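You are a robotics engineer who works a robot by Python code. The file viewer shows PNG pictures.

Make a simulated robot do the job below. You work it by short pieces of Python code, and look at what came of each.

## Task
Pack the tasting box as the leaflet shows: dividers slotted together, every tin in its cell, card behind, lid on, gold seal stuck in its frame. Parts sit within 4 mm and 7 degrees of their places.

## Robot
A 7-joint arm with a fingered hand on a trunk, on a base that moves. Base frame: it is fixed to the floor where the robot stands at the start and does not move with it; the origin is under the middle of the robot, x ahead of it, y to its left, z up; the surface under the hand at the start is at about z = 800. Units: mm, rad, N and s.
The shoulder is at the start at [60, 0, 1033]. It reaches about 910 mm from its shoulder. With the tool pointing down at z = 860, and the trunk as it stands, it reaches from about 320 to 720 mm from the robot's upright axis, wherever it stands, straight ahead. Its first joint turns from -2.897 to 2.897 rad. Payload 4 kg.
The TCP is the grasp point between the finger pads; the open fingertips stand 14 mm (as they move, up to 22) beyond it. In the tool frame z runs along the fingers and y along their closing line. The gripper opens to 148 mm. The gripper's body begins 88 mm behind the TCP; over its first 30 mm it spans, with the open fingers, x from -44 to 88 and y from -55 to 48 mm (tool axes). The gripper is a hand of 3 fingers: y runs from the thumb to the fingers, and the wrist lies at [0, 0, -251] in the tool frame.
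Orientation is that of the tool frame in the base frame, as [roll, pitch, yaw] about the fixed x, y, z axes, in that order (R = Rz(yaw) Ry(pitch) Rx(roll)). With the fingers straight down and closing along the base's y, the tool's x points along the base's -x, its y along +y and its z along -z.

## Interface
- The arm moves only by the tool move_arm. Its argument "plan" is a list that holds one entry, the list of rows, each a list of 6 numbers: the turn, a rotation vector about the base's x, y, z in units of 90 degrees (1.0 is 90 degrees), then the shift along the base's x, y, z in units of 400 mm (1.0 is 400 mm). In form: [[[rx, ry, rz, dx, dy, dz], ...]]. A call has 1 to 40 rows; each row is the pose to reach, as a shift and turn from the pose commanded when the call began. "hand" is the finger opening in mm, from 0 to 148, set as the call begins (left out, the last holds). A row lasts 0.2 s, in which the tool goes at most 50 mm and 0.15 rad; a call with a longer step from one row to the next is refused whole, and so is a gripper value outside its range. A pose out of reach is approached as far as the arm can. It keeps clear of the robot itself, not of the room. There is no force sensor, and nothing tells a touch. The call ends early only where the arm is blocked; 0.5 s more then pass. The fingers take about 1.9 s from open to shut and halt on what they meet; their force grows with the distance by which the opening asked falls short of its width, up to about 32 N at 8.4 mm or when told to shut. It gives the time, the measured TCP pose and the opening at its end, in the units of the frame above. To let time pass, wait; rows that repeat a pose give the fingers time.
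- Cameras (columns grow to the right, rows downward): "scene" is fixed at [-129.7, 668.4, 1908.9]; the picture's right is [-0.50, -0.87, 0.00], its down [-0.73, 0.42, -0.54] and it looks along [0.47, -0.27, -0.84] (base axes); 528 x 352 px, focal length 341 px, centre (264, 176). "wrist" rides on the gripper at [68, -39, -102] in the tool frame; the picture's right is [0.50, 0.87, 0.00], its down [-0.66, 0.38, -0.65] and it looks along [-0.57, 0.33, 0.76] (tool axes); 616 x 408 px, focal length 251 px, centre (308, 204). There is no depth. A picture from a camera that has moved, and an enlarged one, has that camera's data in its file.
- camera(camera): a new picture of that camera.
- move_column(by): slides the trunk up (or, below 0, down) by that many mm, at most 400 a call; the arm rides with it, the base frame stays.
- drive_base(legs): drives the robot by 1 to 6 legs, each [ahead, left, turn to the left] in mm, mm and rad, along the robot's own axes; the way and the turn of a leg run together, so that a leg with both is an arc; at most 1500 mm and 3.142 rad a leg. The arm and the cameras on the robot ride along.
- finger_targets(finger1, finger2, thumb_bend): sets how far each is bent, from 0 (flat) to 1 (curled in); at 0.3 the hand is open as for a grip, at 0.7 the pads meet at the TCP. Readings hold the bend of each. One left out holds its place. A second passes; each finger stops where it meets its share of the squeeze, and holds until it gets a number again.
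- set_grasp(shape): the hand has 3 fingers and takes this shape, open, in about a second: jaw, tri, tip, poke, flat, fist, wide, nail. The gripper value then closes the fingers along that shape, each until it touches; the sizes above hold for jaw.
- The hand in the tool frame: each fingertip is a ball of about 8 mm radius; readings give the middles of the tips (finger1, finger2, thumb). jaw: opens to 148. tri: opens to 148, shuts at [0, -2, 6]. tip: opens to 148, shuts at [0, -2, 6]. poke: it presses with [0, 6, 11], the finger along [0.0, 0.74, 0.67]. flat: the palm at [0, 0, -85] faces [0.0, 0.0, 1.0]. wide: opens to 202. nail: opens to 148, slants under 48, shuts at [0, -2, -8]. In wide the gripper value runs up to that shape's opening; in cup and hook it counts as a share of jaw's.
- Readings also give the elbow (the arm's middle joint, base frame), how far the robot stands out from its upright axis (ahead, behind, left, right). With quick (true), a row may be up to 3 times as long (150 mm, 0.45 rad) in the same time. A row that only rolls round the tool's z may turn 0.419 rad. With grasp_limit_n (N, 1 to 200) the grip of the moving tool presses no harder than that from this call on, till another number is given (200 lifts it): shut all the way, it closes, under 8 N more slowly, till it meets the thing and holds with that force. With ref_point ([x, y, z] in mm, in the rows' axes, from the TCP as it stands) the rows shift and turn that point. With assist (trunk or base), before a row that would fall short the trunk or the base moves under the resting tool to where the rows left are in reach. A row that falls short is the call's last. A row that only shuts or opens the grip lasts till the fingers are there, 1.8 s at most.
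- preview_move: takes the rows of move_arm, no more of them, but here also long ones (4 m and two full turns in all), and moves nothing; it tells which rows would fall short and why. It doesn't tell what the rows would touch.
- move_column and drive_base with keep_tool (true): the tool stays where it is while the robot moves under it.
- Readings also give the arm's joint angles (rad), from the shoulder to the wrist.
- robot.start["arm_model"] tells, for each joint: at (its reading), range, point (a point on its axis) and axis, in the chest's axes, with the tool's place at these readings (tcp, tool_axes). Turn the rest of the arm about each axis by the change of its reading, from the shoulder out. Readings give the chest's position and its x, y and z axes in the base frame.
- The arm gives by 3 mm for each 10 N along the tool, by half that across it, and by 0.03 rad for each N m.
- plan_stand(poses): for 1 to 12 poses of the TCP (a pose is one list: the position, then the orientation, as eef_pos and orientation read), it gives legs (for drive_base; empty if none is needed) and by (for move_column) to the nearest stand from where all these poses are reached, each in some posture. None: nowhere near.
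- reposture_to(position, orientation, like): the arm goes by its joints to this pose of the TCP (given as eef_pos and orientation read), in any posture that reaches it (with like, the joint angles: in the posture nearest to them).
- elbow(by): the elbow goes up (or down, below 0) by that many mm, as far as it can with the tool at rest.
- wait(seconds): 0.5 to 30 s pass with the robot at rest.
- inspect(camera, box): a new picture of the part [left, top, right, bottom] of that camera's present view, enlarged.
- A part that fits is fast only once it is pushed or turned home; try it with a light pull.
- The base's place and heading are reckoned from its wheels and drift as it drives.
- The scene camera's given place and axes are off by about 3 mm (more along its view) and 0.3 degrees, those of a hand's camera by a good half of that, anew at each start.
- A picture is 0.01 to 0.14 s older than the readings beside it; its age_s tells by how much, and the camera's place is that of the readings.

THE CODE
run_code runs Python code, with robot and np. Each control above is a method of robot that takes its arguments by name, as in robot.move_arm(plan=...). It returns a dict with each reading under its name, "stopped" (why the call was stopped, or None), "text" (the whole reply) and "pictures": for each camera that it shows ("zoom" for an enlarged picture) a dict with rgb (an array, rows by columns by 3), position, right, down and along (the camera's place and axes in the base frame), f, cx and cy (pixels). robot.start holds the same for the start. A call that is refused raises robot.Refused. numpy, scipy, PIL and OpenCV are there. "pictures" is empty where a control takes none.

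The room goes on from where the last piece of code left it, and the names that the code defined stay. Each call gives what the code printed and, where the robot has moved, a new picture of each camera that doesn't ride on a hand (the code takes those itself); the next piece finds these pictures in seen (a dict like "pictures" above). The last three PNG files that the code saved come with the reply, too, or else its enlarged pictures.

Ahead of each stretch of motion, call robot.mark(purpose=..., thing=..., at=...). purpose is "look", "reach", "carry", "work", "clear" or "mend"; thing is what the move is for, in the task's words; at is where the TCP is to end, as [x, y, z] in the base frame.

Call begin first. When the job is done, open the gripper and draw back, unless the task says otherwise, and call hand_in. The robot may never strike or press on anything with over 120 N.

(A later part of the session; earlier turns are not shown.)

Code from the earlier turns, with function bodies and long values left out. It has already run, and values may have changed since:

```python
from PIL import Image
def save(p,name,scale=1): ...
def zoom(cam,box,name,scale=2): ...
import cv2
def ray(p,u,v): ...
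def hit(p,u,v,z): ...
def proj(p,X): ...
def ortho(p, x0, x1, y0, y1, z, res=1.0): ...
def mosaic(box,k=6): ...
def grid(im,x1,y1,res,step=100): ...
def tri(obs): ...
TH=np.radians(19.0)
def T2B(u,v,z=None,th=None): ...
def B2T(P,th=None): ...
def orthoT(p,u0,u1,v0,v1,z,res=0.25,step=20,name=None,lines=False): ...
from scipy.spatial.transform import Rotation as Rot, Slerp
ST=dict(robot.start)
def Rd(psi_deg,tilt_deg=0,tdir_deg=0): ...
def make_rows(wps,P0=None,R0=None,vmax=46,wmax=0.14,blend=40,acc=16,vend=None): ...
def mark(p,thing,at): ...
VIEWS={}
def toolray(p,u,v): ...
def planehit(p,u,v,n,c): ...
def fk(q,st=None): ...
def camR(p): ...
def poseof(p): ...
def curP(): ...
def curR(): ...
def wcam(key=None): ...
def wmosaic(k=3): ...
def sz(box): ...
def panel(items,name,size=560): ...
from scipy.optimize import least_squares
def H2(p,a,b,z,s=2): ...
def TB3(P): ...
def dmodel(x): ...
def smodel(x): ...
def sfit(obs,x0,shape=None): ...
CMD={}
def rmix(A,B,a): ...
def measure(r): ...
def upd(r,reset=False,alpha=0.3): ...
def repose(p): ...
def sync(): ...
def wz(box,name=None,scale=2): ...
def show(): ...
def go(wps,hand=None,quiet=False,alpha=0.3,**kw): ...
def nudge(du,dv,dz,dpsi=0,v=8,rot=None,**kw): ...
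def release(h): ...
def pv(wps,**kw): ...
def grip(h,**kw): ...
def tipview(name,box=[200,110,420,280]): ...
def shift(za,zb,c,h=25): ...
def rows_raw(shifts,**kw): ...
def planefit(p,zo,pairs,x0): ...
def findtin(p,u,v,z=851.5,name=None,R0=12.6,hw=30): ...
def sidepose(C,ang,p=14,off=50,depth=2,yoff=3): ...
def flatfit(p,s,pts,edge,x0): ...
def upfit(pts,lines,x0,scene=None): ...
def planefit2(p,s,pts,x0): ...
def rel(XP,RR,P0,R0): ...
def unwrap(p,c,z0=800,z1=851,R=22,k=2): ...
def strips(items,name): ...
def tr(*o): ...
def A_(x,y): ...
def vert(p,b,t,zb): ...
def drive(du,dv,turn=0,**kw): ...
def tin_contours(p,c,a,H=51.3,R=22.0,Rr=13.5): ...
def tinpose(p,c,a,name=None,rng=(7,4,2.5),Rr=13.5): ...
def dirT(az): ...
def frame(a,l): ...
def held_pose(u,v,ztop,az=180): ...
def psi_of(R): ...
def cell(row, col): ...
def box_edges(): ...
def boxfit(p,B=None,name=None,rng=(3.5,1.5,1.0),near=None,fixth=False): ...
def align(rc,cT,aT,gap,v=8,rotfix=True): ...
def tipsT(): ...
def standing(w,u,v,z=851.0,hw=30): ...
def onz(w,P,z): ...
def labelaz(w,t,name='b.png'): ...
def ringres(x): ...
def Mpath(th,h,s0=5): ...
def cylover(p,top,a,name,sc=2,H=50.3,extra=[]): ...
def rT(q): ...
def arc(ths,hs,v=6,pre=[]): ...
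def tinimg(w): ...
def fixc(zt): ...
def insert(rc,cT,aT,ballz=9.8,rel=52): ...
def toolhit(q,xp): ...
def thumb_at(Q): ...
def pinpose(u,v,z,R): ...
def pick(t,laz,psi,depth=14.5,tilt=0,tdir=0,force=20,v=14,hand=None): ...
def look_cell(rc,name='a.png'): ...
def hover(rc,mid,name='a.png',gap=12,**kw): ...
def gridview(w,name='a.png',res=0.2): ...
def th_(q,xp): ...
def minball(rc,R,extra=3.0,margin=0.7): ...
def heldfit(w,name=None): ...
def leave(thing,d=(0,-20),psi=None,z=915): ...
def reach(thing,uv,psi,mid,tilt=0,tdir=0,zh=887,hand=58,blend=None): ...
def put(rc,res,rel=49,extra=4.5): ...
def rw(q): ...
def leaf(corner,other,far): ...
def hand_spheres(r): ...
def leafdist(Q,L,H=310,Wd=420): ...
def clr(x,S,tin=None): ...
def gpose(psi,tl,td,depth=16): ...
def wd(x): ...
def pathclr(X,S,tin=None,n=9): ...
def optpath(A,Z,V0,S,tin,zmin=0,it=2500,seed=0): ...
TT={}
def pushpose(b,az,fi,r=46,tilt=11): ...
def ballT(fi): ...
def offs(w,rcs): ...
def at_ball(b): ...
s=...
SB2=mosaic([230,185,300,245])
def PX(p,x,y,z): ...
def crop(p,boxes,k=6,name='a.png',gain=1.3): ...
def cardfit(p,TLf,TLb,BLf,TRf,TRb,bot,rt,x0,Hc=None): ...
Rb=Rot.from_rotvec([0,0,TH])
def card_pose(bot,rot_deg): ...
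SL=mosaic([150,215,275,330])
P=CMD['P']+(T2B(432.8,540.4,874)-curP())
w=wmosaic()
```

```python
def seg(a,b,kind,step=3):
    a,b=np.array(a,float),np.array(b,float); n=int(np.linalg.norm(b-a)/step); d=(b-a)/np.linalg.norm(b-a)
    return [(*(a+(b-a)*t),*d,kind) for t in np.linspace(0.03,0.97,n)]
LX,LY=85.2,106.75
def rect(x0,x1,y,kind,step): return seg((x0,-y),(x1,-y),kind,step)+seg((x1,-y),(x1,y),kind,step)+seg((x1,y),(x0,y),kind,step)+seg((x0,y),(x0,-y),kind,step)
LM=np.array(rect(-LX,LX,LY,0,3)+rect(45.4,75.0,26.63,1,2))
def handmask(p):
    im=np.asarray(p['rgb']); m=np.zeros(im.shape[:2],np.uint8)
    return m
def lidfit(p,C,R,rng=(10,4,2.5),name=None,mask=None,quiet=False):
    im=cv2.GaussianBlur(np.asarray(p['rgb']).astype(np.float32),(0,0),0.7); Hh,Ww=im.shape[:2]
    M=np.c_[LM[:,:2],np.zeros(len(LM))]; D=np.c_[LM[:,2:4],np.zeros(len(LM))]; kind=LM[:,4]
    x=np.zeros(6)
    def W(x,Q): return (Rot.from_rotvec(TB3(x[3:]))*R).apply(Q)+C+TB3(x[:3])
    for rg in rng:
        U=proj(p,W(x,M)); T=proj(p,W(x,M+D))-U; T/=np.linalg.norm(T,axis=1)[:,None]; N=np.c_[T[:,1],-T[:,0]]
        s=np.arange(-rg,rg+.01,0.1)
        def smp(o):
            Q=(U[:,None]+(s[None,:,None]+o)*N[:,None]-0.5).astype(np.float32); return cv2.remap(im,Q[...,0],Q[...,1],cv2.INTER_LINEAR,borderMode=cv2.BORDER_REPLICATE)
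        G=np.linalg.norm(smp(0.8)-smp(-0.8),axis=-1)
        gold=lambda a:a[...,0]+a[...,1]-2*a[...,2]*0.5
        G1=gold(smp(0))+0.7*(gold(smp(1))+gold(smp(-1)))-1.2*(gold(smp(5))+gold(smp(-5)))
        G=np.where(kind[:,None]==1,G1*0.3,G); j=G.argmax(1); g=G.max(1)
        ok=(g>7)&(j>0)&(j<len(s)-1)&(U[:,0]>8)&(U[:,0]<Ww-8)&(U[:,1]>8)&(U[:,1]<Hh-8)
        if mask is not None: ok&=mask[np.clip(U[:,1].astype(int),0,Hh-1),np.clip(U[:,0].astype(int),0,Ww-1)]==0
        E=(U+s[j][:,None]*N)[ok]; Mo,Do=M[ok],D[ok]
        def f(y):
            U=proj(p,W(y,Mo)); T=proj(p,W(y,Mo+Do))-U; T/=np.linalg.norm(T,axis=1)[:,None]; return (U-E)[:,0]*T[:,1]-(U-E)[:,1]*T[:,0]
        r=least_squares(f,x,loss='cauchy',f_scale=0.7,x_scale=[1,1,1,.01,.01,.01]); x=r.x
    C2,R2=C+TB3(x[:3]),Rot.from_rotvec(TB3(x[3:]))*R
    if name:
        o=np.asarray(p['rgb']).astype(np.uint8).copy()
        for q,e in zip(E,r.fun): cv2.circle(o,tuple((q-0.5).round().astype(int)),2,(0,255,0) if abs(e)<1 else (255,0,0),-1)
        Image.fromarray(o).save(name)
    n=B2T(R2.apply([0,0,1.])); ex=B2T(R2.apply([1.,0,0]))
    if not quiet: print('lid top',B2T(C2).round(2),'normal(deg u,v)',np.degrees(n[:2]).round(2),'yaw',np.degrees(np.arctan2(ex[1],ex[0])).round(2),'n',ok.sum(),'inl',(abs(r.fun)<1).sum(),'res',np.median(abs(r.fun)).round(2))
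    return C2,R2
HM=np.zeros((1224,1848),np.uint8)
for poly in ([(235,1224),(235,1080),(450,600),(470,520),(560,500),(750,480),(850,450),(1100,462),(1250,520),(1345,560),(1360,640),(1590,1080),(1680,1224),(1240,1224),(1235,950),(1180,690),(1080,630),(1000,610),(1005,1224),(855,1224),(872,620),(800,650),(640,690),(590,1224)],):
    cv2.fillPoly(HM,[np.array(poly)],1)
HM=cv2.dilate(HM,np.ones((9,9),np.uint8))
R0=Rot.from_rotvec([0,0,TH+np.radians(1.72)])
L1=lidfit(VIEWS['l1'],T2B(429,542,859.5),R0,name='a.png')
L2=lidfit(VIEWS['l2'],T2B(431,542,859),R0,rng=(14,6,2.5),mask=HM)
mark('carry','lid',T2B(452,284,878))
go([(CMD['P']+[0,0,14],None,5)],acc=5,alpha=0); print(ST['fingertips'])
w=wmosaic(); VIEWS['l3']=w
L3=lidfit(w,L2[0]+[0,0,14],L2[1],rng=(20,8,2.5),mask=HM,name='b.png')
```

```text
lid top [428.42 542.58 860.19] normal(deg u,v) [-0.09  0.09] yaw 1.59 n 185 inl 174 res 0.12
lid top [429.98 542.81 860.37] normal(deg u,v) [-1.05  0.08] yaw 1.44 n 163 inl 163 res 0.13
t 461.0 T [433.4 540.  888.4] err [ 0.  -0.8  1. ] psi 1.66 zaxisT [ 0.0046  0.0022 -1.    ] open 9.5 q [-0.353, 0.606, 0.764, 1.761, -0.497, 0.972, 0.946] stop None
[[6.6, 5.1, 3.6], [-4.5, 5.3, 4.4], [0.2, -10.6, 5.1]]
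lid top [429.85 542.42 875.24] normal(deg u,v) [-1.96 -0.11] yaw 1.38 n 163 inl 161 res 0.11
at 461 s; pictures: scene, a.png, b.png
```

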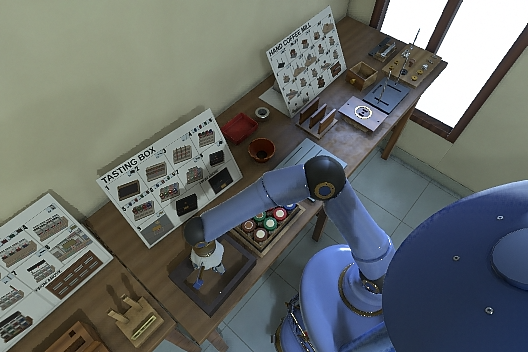

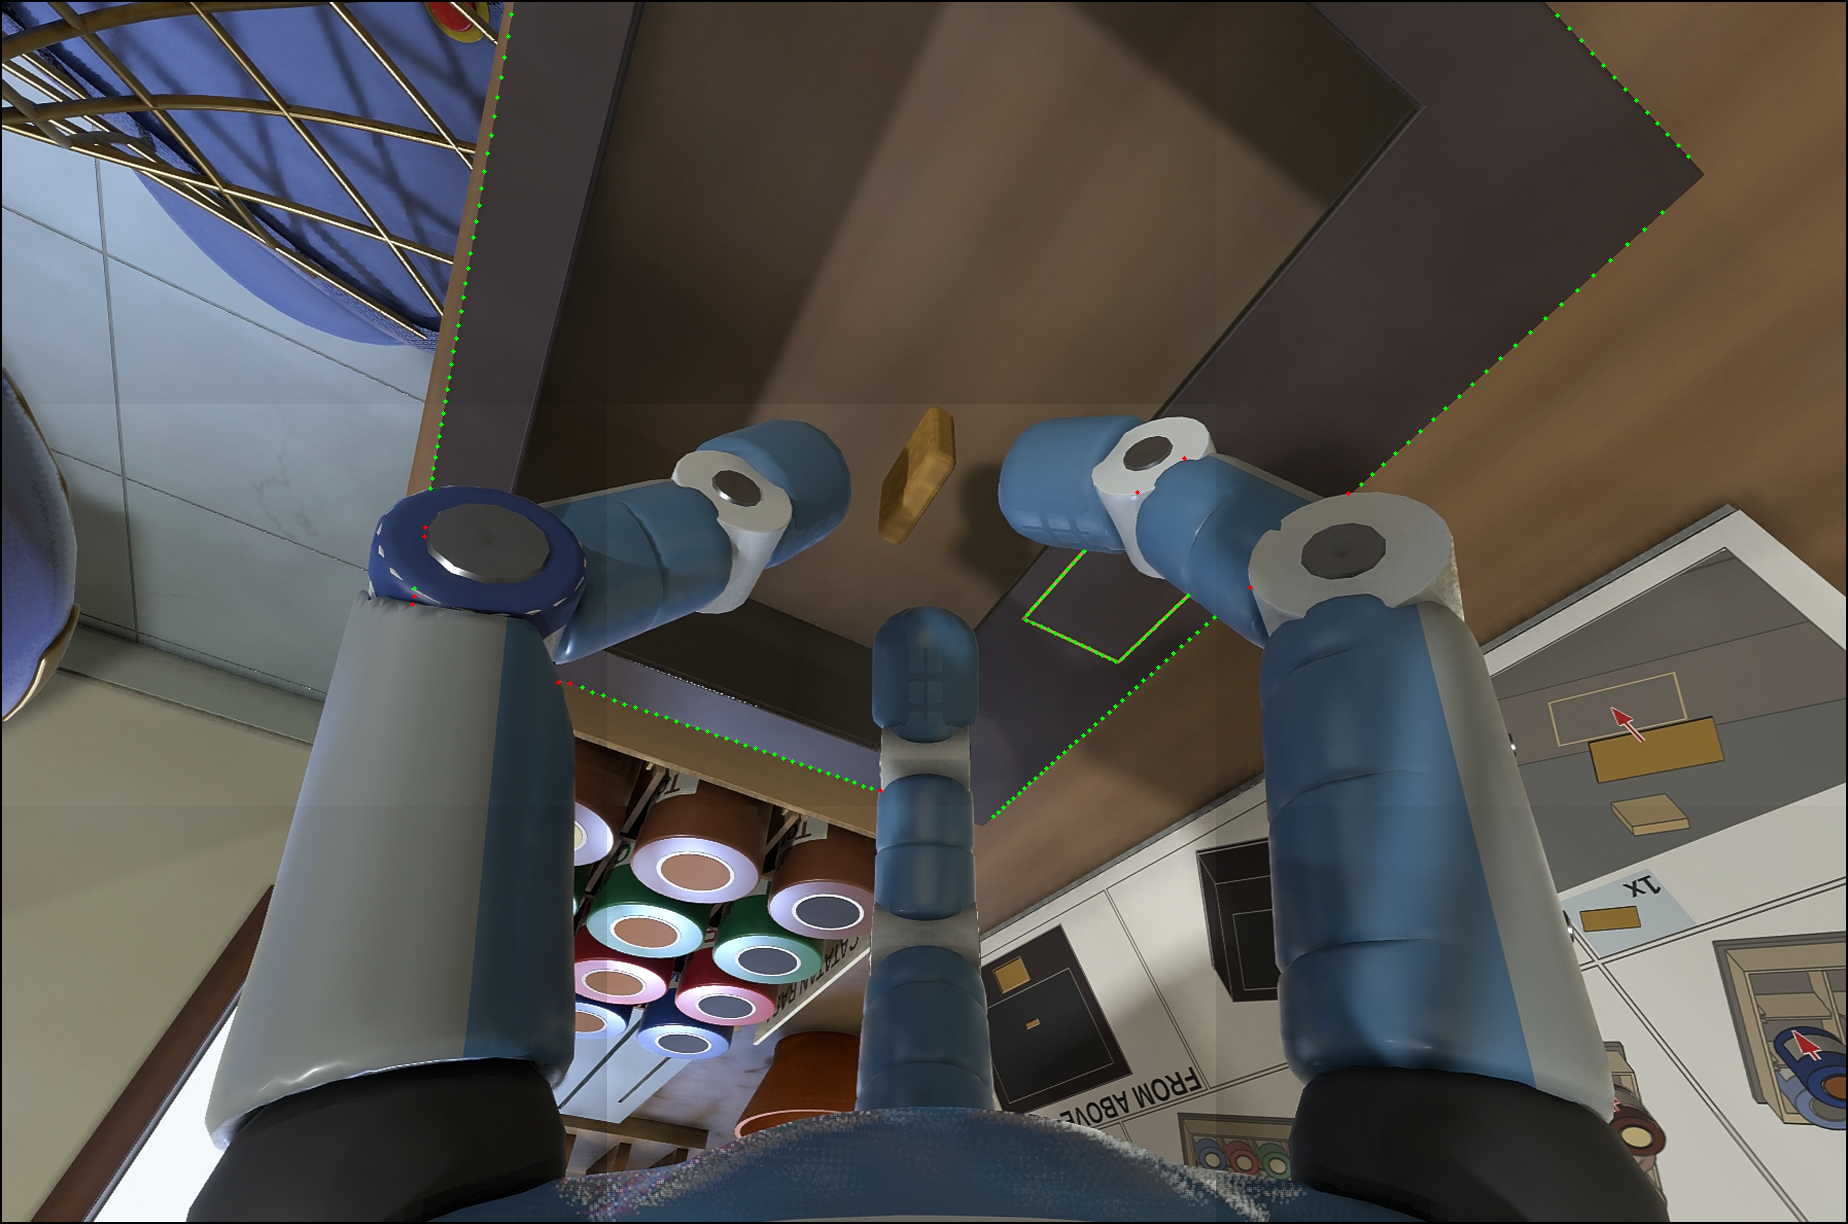

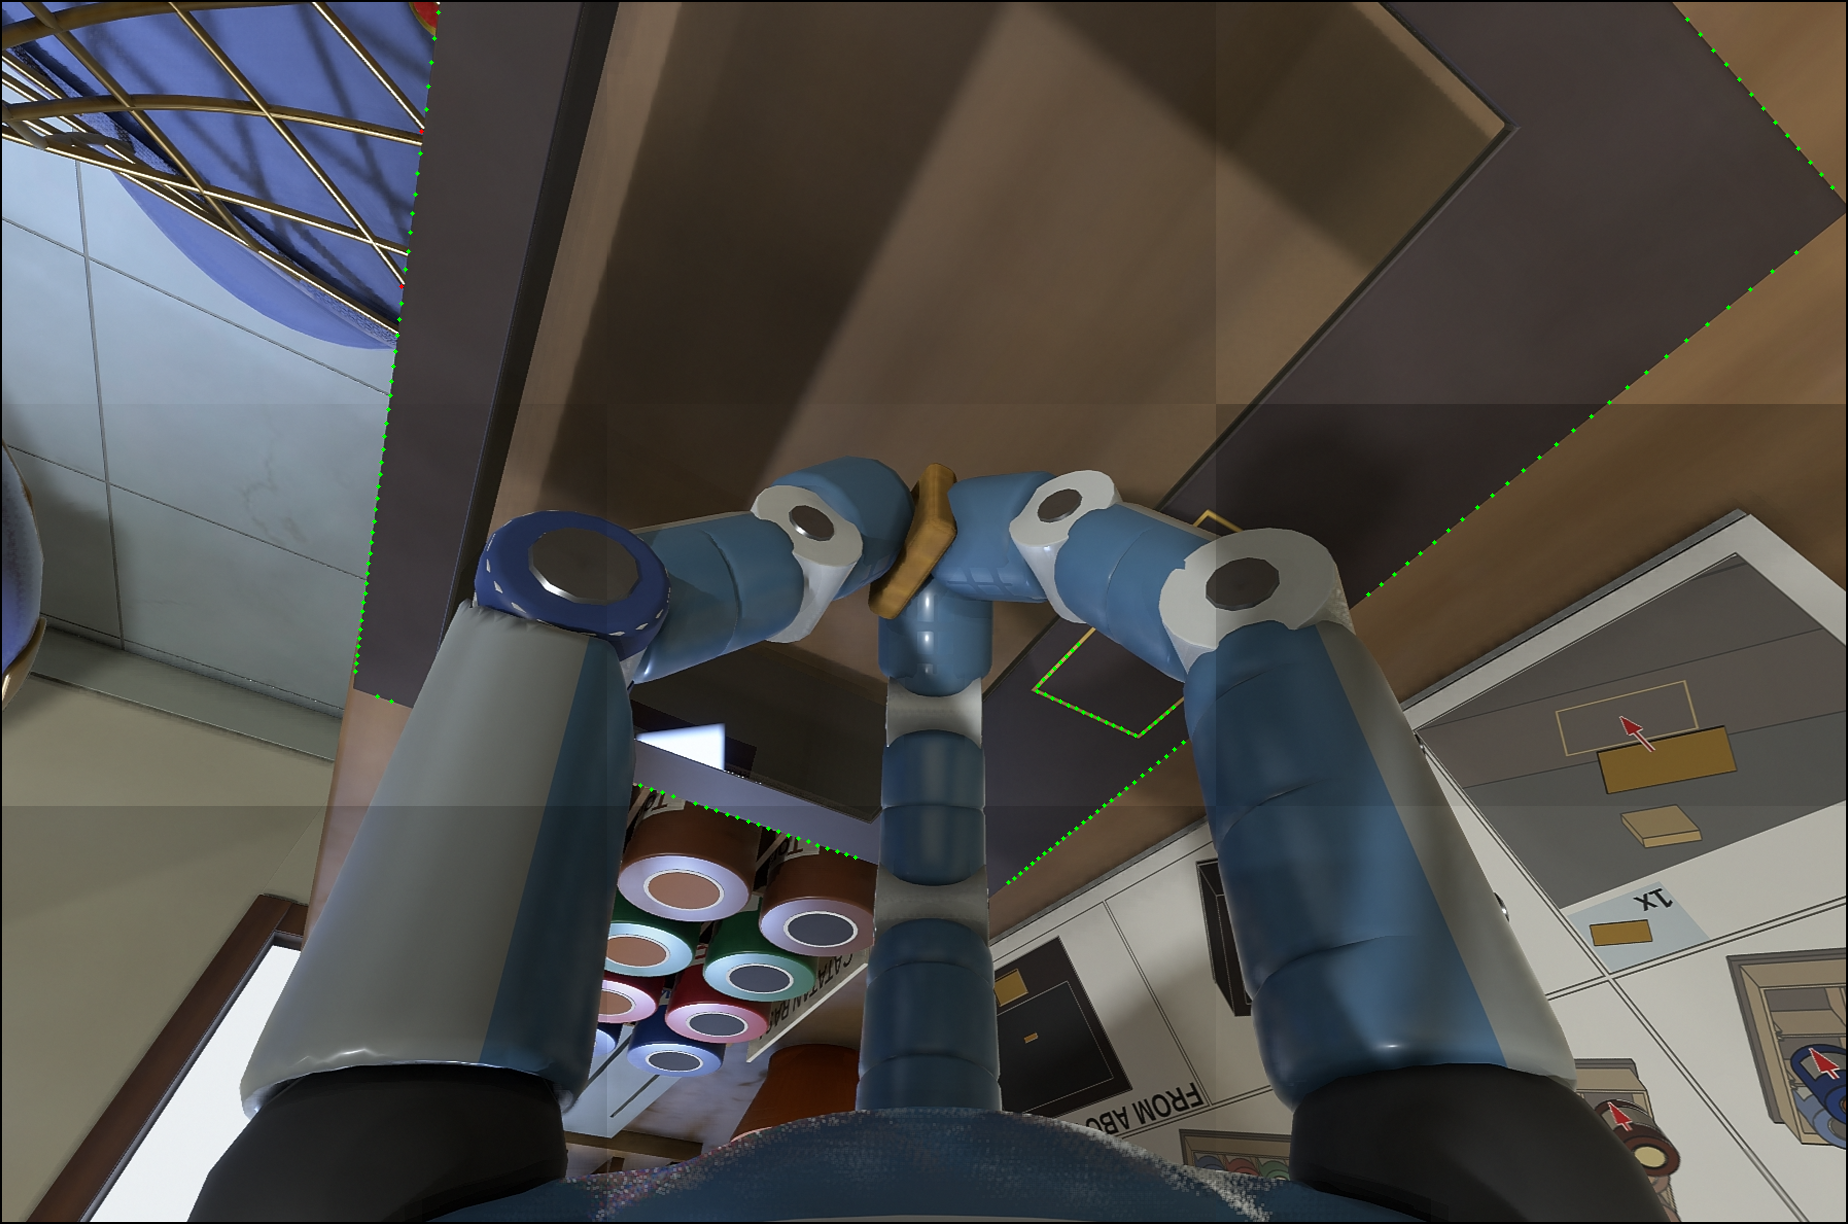

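```python
LID={}
def lidset(L): Ri=curR().inv(); LID.update(c=Ri.apply(L[0]-curP()),R=Ri*L[1])
def lid_pose(u,v,ztop,yaw=180):
    Rl=Rot.from_rotvec([0,0,TH+np.radians(yaw)]); R=Rl*LID['R'].inv(); return T2B(u,v,ztop)-R.apply(LID['c']),R
def lidnow(): return curP()+curR().apply(LID['c']),curR()*LID['R']
lidset(L3); print(LID['c'])
wps=[(*lid_pose(430,540,915,1.7),12),(*lid_pose(432,522,934,10),16),(*lid_pose(444,405,934,92),24),(*lid_pose(451.5,296,933,174),22),(*lid_pose(452.1,283.8,924,180),8)]
kw=dict(blend=[8,25,60,8],acc=6,wmax=0.115)
r=pv(wps,**kw)
if 'every row' in r['text']:
    go(wps,**kw); print(ST['fingertips'])
    w=wmosaic(); VIEWS['l4']=w
    L4=lidfit(w,*lidnow(),rng=(20,8,2.5),mask=HM,name='b.png')
```

```text
[ 2.52259076 -3.57194344 13.10919715]
37 rows; every row is in reach
fingertips at the last pose, as now bent (base frame): [[328.0, 409.0, 934.0], [324.0, 419.0, 933.0], [341.0, 420.0, 933.0]]
t 468.7 T [447.2 284.9 938.2] err [-1.2 -1.8  1.6] psi -179.68 zaxisT [ 0.0299 -0.0041 -0.9995] open 9.5 q [0.726, 0.916, 1.597, 1.969, -0.976, 1.337, -2.299] stop None
[[4.3, 4.6, 2.7], [-4.6, 4.9, 3.3], [0.2, -10.6, 5.1]]
lid top [451.11 282.29 925.18] normal(deg u,v) [0.39 0.18] yaw -179.93 n 163 inl 160 res 0.12
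at 469 s; pictures: scene, b.png
```

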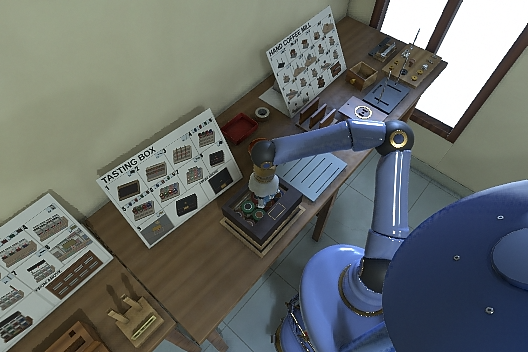

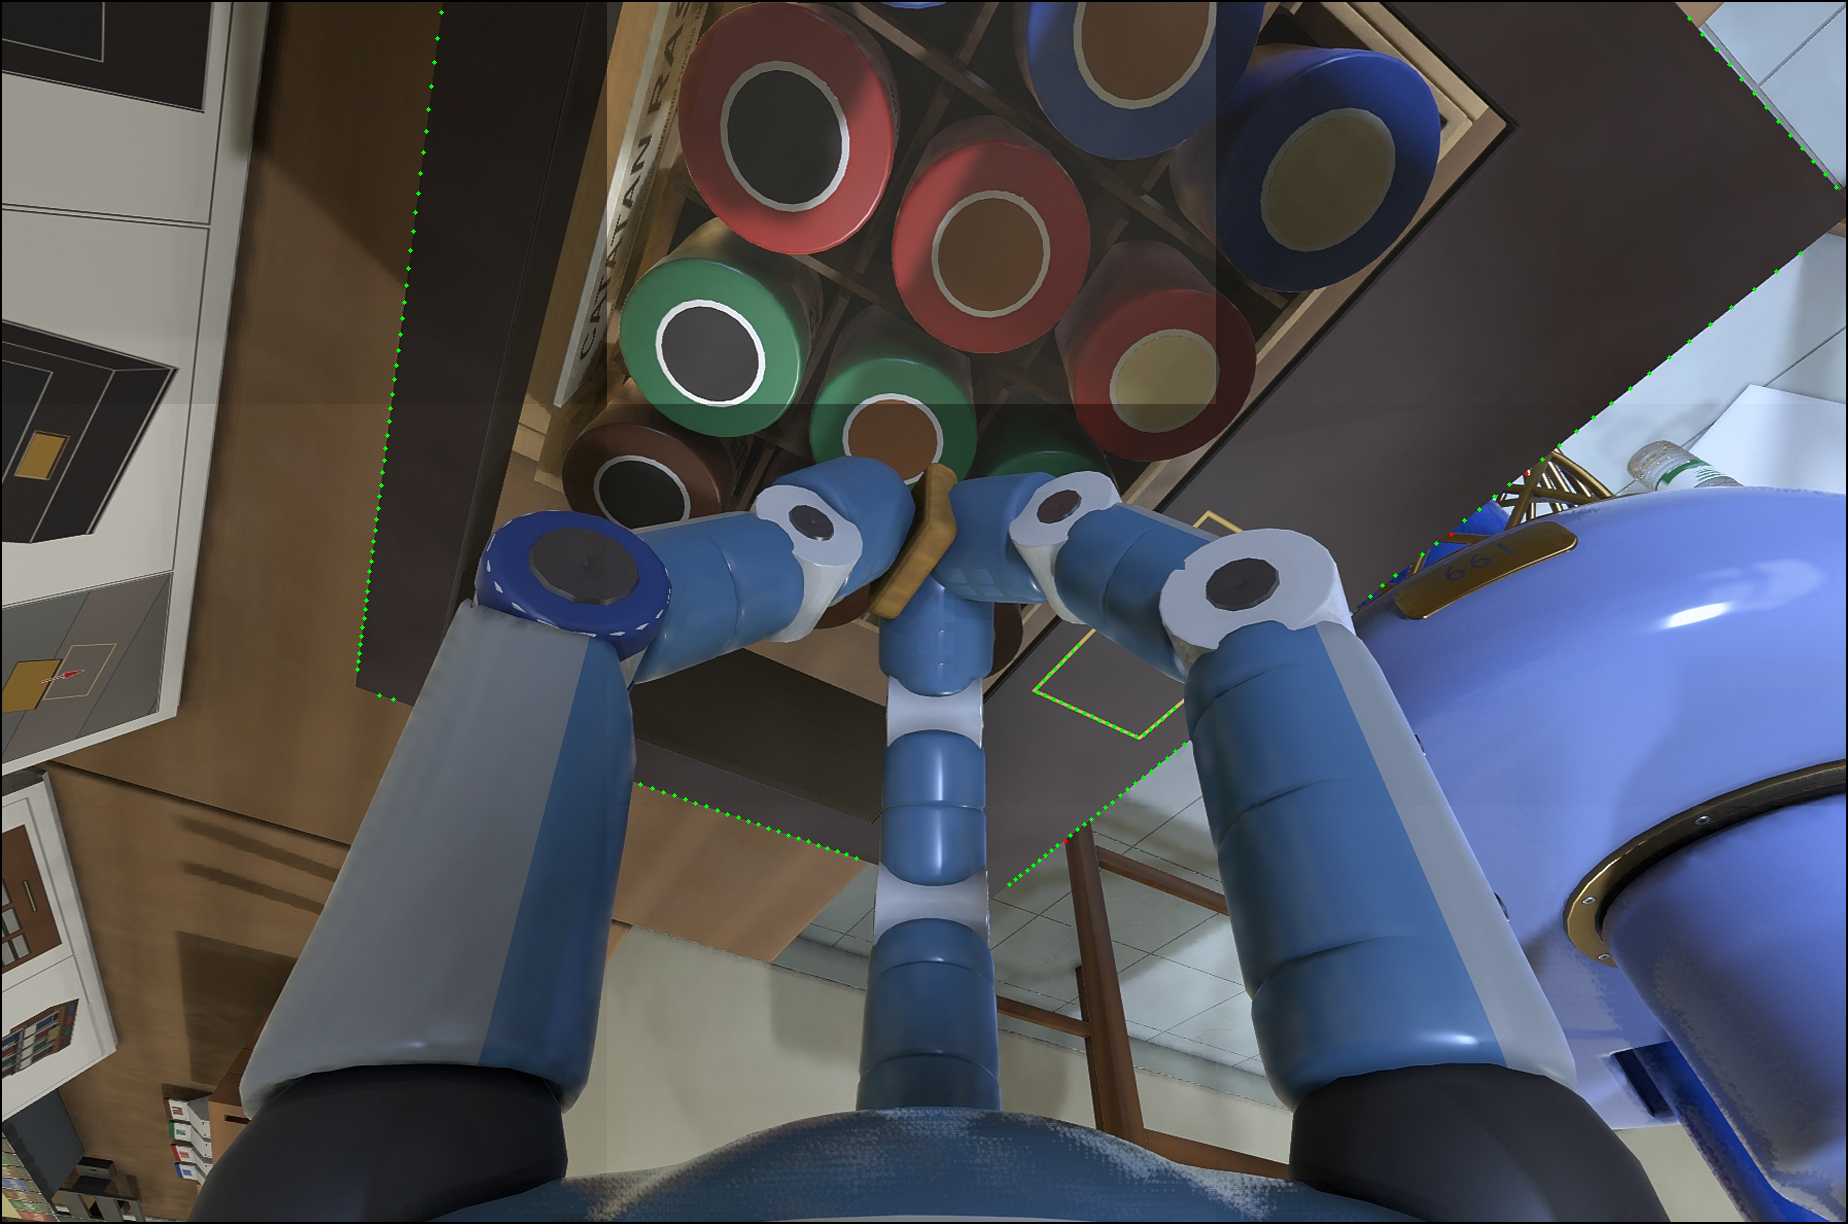

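```python
TT2={rc:findtin(SB2,*TT[rc],858,hw=24)[:2] for rc in TT}; TT2[0,3]=TT[0,3]
BC=np.array([451.4,273.2])
def boxvia(p,odo=(0.7,10.6),z=858,rcs=None,minsc=0.62):
    E=[];M=[]
    for rc in rcs or TT2:
        f=findtin(p,*(TT2[rc]+odo),z,hw=19)
        if f[3]>minsc and abs(f[2]-13.5)<0.45: E.append(proj(p,T2B(f[0],f[1],z)[None])[0]); M.append([*(TT2[rc]-BC),0]); print(rc,(f[:2]-TT2[rc]).round(1),f[2:].round(2),end=' | ')
    E,M=np.array(E),np.array(M); print()
    g=lambda x:np.r_[(proj(p,TB3(Rot.from_rotvec(x[3:]).apply(M)+x[:3]))-E).ravel(),x[3:5]*150]
    s=least_squares(g,[*(BC+odo),z,0,0,0],loss='soft_l1',f_scale=0.5); x=s.x; Rr=Rot.from_rotvec(x[3:])
    print('box at tin tops',x[:3].round(2),'normal',np.degrees(Rr.apply([0,0,1.])[:2]).round(2),'yaw',np.degrees(x[5]).round(2),'res px',np.abs(s.fun).max().round(2)); return TB3(x[:3]),Rb*Rr
def relbox(L,B,H=57.5):
    Ri=B[1].inv(); top=Ri.apply(L[0]-B[0]); Rl=Ri*L[1]; n=Rl.apply([0,0,1.]); ex=Rl.apply([-1.,0,0]); bot=top-n*H
    print('lid vs box: top',top.round(2),'bottom',bot.round(2),'(rim is at -20) tilt',np.degrees(n[:2]).round(2),'yaw',np.degrees(np.arctan2(ex[1],ex[0])).round(2))
B4=boxvia(w); relbox(L4,B4)
```

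```text
(0, 0) [1.1 7.3] [13.45  0.82] | (0, 1) [0.9 7.1] [13.49  0.97] | (0, 2) [0.8 6.9] [13.46  0.94] | (1, 1) [0.8 7.3] [13.47  0.66] | (1, 2) [0.6 7.1] [13.45  0.94] | (2, 2) [0.5 7.4] [13.47  0.92] | (2, 3) [0.3 7.2] [13.52  0.9 ] | 
box at tin tops [452.19 280.25 858.48] normal [ 0.01 -0.05] yaw -0.22 res px 0.31
lid vs box: top [-1.1  2.1 66.7] bottom [-1.48  1.87  9.2 ] (rim is at -20) tilt [0.38 0.23] yaw 0.29
at 469 s; pictures: none, as the robot has not moved
```

```python
def lid_to(L,B,ztop):
    dR=B[1]*Rot.from_rotvec([0,0,np.pi])*L[1].inv(); tgt=B[0]+B[1].apply([0,0,ztop]); P=tgt+dR.apply(curP()-L[0]); return CMD['P']+(P-curP()),dR*CMD['R']
P,R=lid_to(L4,B4,41.5); lidset(L4)
go([(P+[0,0,19],R,4),(P,R,6)],alpha=0,blend=2); print(ST['fingertips'])
w=wmosaic(); VIEWS['l5']=w
L5=lidfit(w,*lidnow(),rng=(12,5,2.5),mask=HM,name='b.png'); B5=boxvia(w,(0.8,7.2)); relbox(L5,B5)
U=proj(s,T2B(445,272,850)[None])[0] if False else None
Zs=zoom('scene',[216,168,312,256],'a.png')
```

```text
t 470.0 T [446.9 282.7 911.9] err [-2.7 -1.4 -0.5] psi -179.73 zaxisT [ 0.0339  0.0025 -0.9994] open 9.5 q [0.721, 0.941, 1.546, 2.007, -1.023, 1.278, -2.279] stop None
[[4.3, 4.6, 2.7], [-4.6, 4.9, 3.3], [0.2, -10.6, 5.1]]
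lid top [450.91 280.19 898.82] normal(deg u,v) [ 0.2  -0.21] yaw 179.98 n 161 inl 159 res 0.11
(0, 1) [0.1 7. ] [13.48  0.97] | (0, 2) [-0.1  6.8] [13.44  0.97] | (1, 2) [-0.2  7. ] [13.48  0.97] | 
box at tin tops [451.36 280.12 858.33] normal [ 0.01 -0.03] yaw -0.24 res px 0.22
lid vs box: top [-0.46  0.09 40.49] bottom [ -0.65   0.27 -17.01] (rim is at -20) tilt [ 0.19 -0.18] yaw 0.22
at 470 s; pictures: scene, b.png, a.png
```

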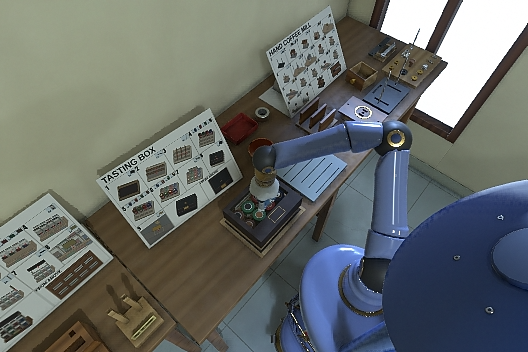

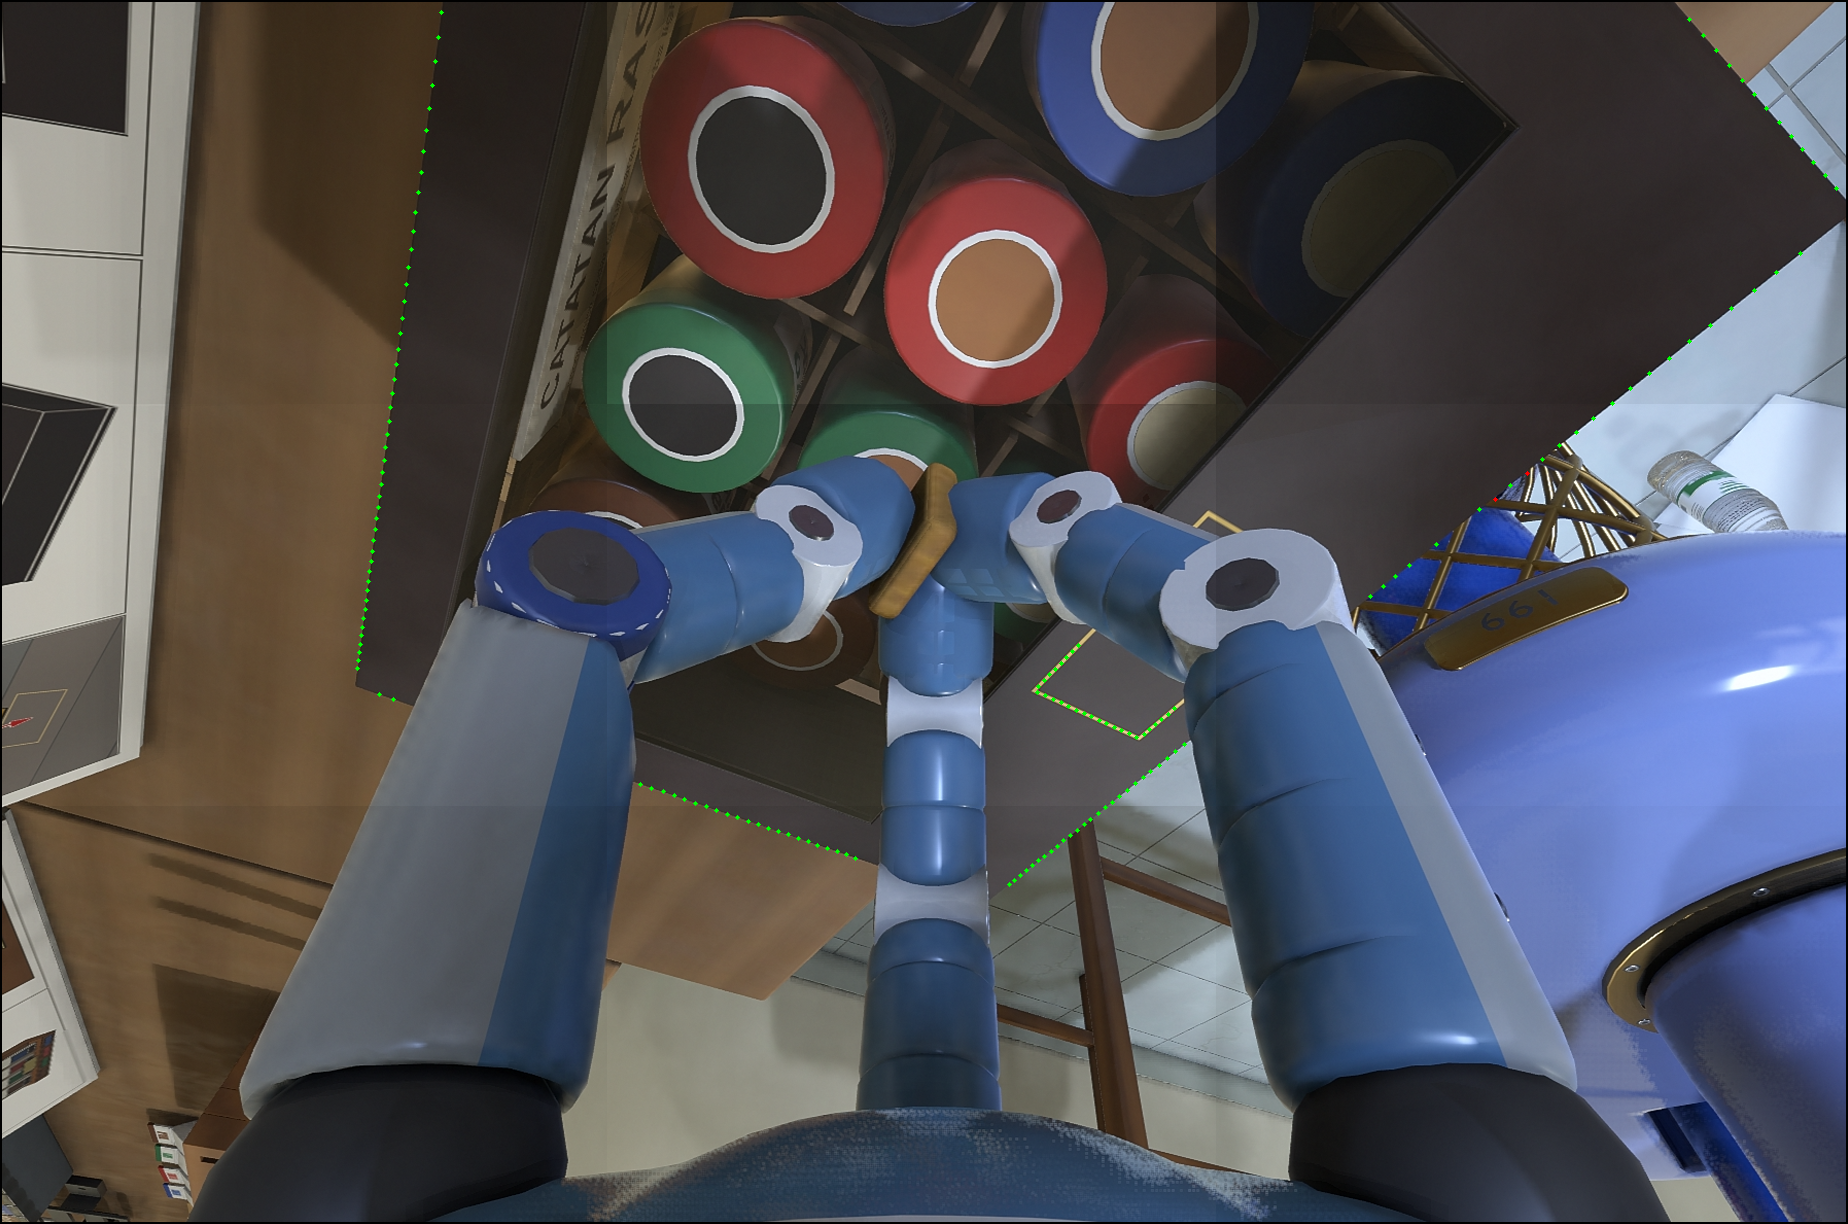

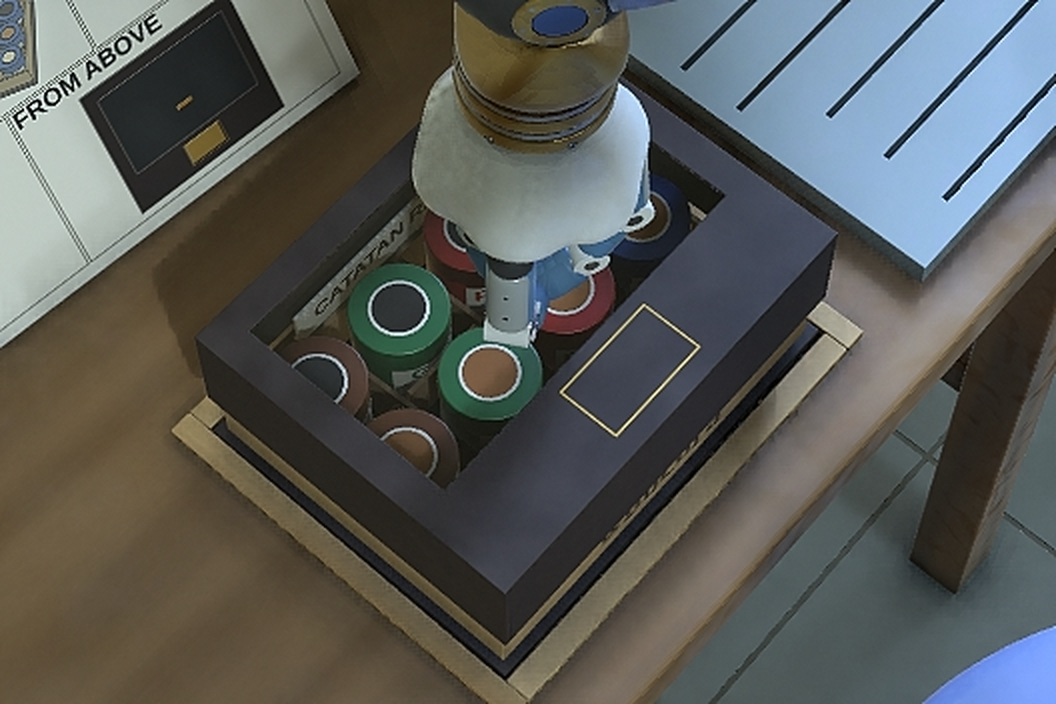

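```python
P,R=lid_to(L5,B5,40); lidset(L5)
go([(P,R,2),(P-[0,0,10],R,3)],alpha=0,blend=0.3); print(ST['fingertips'])
w=wmosaic(); VIEWS['l6']=w; old=dict(LID)
L6=lidfit(w,*lidnow(),rng=(16,6,2.5),mask=HM); B6=boxvia(w,(0.2,7.0)); relbox(L6,B6); lidset(L6); print(old['c'].round(2),LID['c'].round(2),np.degrees((LID['R']*old['R'].inv()).as_rotvec()).round(2))
```

```text
t 471.4 T [448.2 282.8 901.7] err [-1.4 -1.2 -0. ] psi -180.20 zaxisT [ 0.0344  0.0018 -0.9994] open 9.5 q [0.712, 0.949, 1.52, 2.018, -1.04, 1.257, -2.262] stop None
[[4.3, 4.6, 2.7], [-4.6, 4.9, 3.3], [0.2, -10.6, 5.1]]
lid top [452.18 280.21 888.64] normal(deg u,v) [ 0.17 -0.17] yaw 179.5 n 163 inl 161 res 0.12
(0, 1) [0.9 7.5] [13.51  0.97] | (0, 2) [0.7 7.1] [13.47  0.97] | (1, 0) [0.7 8.2] [13.52  0.72] | (1, 2) [0.5 7.4] [13.5   0.97] | (1, 3) [0.4 7.2] [13.45  0.63] | 
box at tin tops [452.14 280.38 858.72] normal [ 0.09 -0.17] yaw -0.19 res px 0.46
lid vs box: top [-0.   -0.08 29.92] bottom [ -0.08  -0.08 -27.58] (rim is at -20) tilt [ 0.08 -0.  ] yaw -0.3
[ 2.56 -3.52 13.18] [ 2.55 -3.52 13.2 ] [0.   0.01 0.  ]
at 471 s; pictures: scene, 1905_zoom.png, 1906_zoom.png, 1907_zoom.png
```

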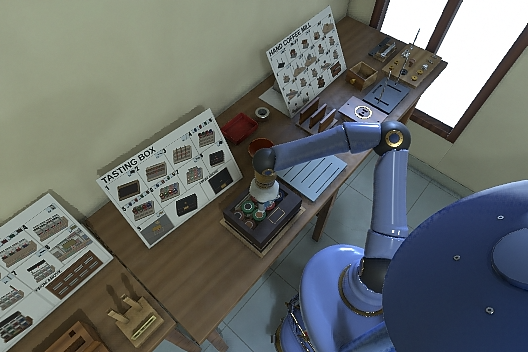

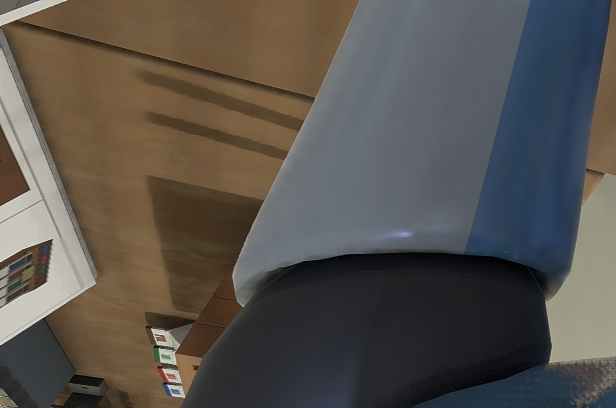

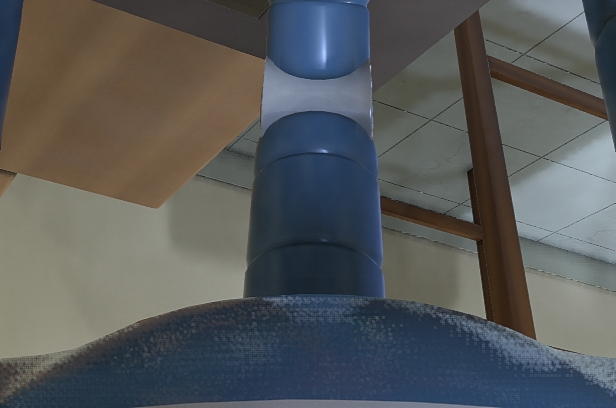

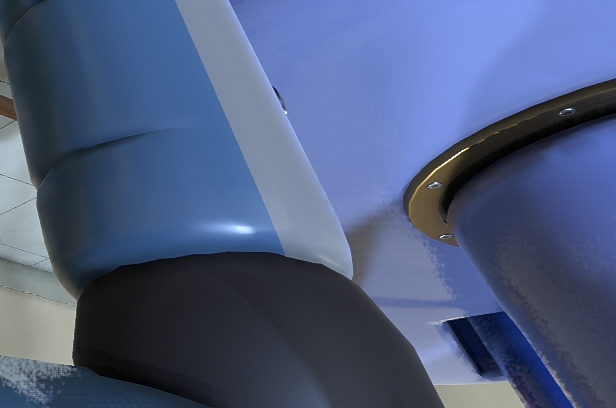

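```python
R=Rot.from_rotvec([0,0,np.radians(0.2)])*CMD['R']
go([(CMD['P']-[0,0,20],R,6),(CMD['P']-[0,0,25.5],R,2.5)],alpha=0,blend=1); print(ST['fingertips'])
w=wmosaic(); VIEWS['l7']=w; old=dict(LID)
L7=lidfit(w,*lidnow(),rng=(16,6,2.5),mask=HM,name='b.png'); B7=boxvia(w,(0.6,7.4)); relbox(L7,B7); lidset(L7); print(old['c'].round(2),LID['c'].round(2),np.degrees((LID['R']*old['R'].inv()).as_rotvec()).round(2))
Zs=zoom('scene',[216,180,312,260],'a.png')
```

```text
t 473.0 T [448.7 283.5 878.3] err [-0.7 -0.2  2.9] psi -180.23 zaxisT [ 0.0366  0.0022 -0.9993] open 9.6 q [0.693, 0.97, 1.466, 2.042, -1.087, 1.208, -2.238] stop None
[[4.3, 4.6, 2.7], [-4.6, 4.9, 3.3], [0.2, -10.6, 5.1]]
lid top [452.85 280.99 865.47] normal(deg u,v) [ 0.14 -0.18] yaw 179.47 n 165 inl 162 res 0.19
(0, 1) [1.7 7.8] [13.51  0.7 ] | (0, 2) [1.4 7.4] [13.51  0.97] | (1, 0) [1.4 8.7] [13.59  0.97] | (1, 2) [1.2 7.7] [13.51  0.96] | (1, 3) [1.  7.5] [13.48  0.64] | 
box at tin tops [452.85 280.68 858.74] normal [ 0.09 -0.18] yaw -0.25 res px 0.46
lid vs box: top [-0.01  0.34  6.73] bottom [ -0.06   0.34 -50.77] (rim is at -20) tilt [ 0.05 -0.01] yaw -0.28
[ 2.55 -3.52 13.2 ] [ 2.51 -3.69 12.96] [-0.1   0.02  0.01]
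at 473 s; pictures: scene, b.png, a.png
```

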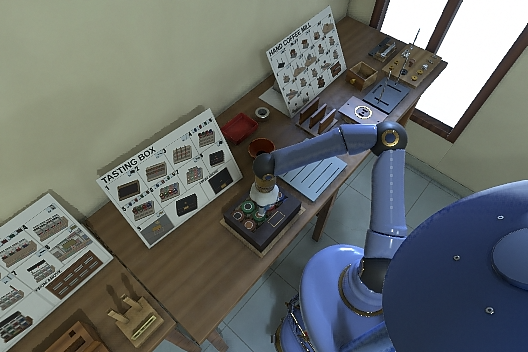

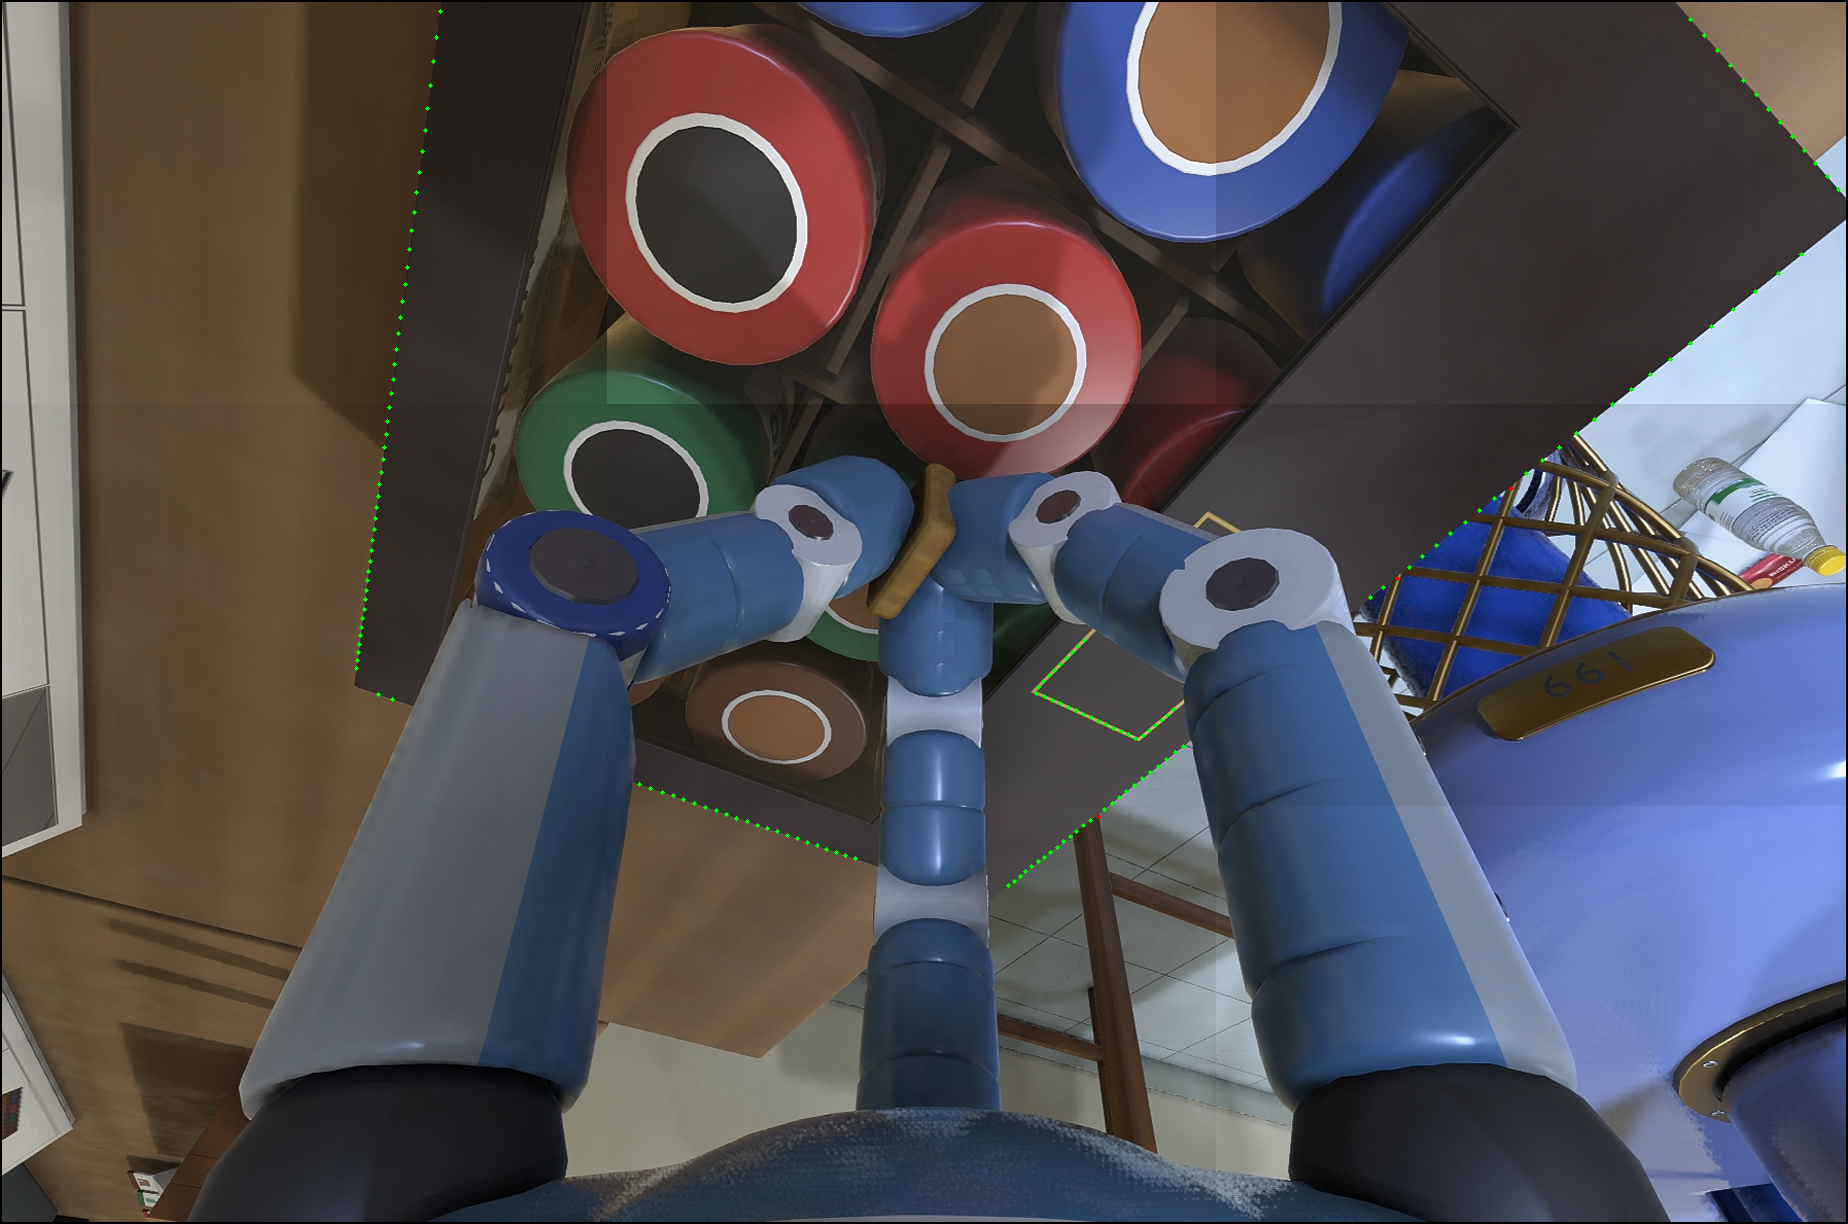

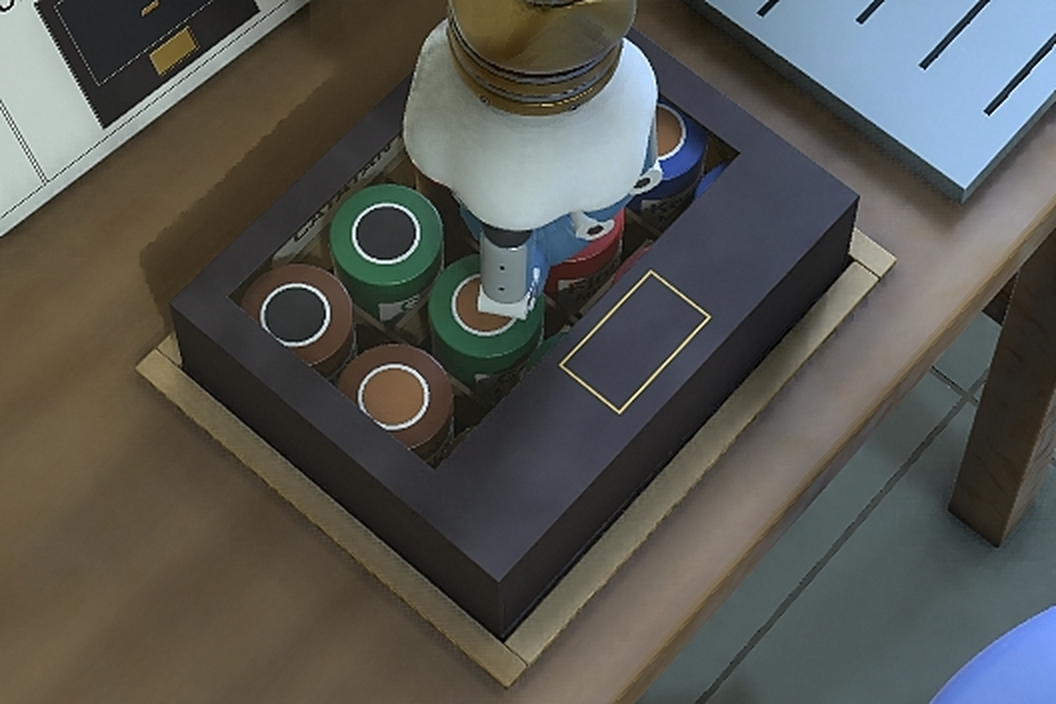

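```python
mark('clear','lid',CMD['P']+[0,0,60])
go([(CMD['P']+[0,0,2.5],None,3)],hand=24,alpha=0,quiet=True); print(ST['opening']); 
def cropT(p,q,h=130,k=4):
    U=proj(p,T2B(*q)[None])[0]; x,y=U.astype(int); rgb=cv2.copyMakeBorder(np.asarray(p['rgb']).astype(np.uint8),h,h,h,h,cv2.BORDER_CONSTANT)
    return cv2.resize(rgb[y:y+2*h,x:x+2*h],None,fx=k,fy=k,interpolation=cv2.INTER_CUBIC)
ims=[]
for k in ('seal1','seal2','seal3','dg2','mb1','dg3'):
    p=VIEWS[k]; print(k,B2T(np.array(p['position'])).round(),p['f'],np.asarray(p['rgb']).shape,proj(p,T2B(850,-655,850)[None])[0].round())
    try: ims.append(cv2.resize(cropT(p,(850,-655,845),150,4),(600,600)))
    except Exception as e: ims.append(np.zeros((600,600,3),np.uint8))
Image.fromarray(np.clip(np.vstack([np.hstack(ims[:3]),np.hstack(ims[3:])])*1.3,0,255).astype(np.uint8)).save('a.png')
```

```text
11.3
seal1 [776.   3. 973.] 2412.2 (408, 616, 3) [213. 168.]
seal2 [ 611. -628.  992.] 818.0 (408, 616, 3) [338. 299.]
seal3 [ 587. -627. 1048.] 973.8 (408, 616, 3) [276. 292.]
dg2 [ 611. -627.  948.] 751.8 (1224, 1848, 3) [1295.  962.]
mb1 [ 511. -609.  978.] 751.8 (1224, 1848, 3) [1307.  860.]
dg3 [ 611. -627.  977.] 751.8 (1224, 1848, 3) [1260.  870.]
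at 474 s; pictures: scene, a.png
```

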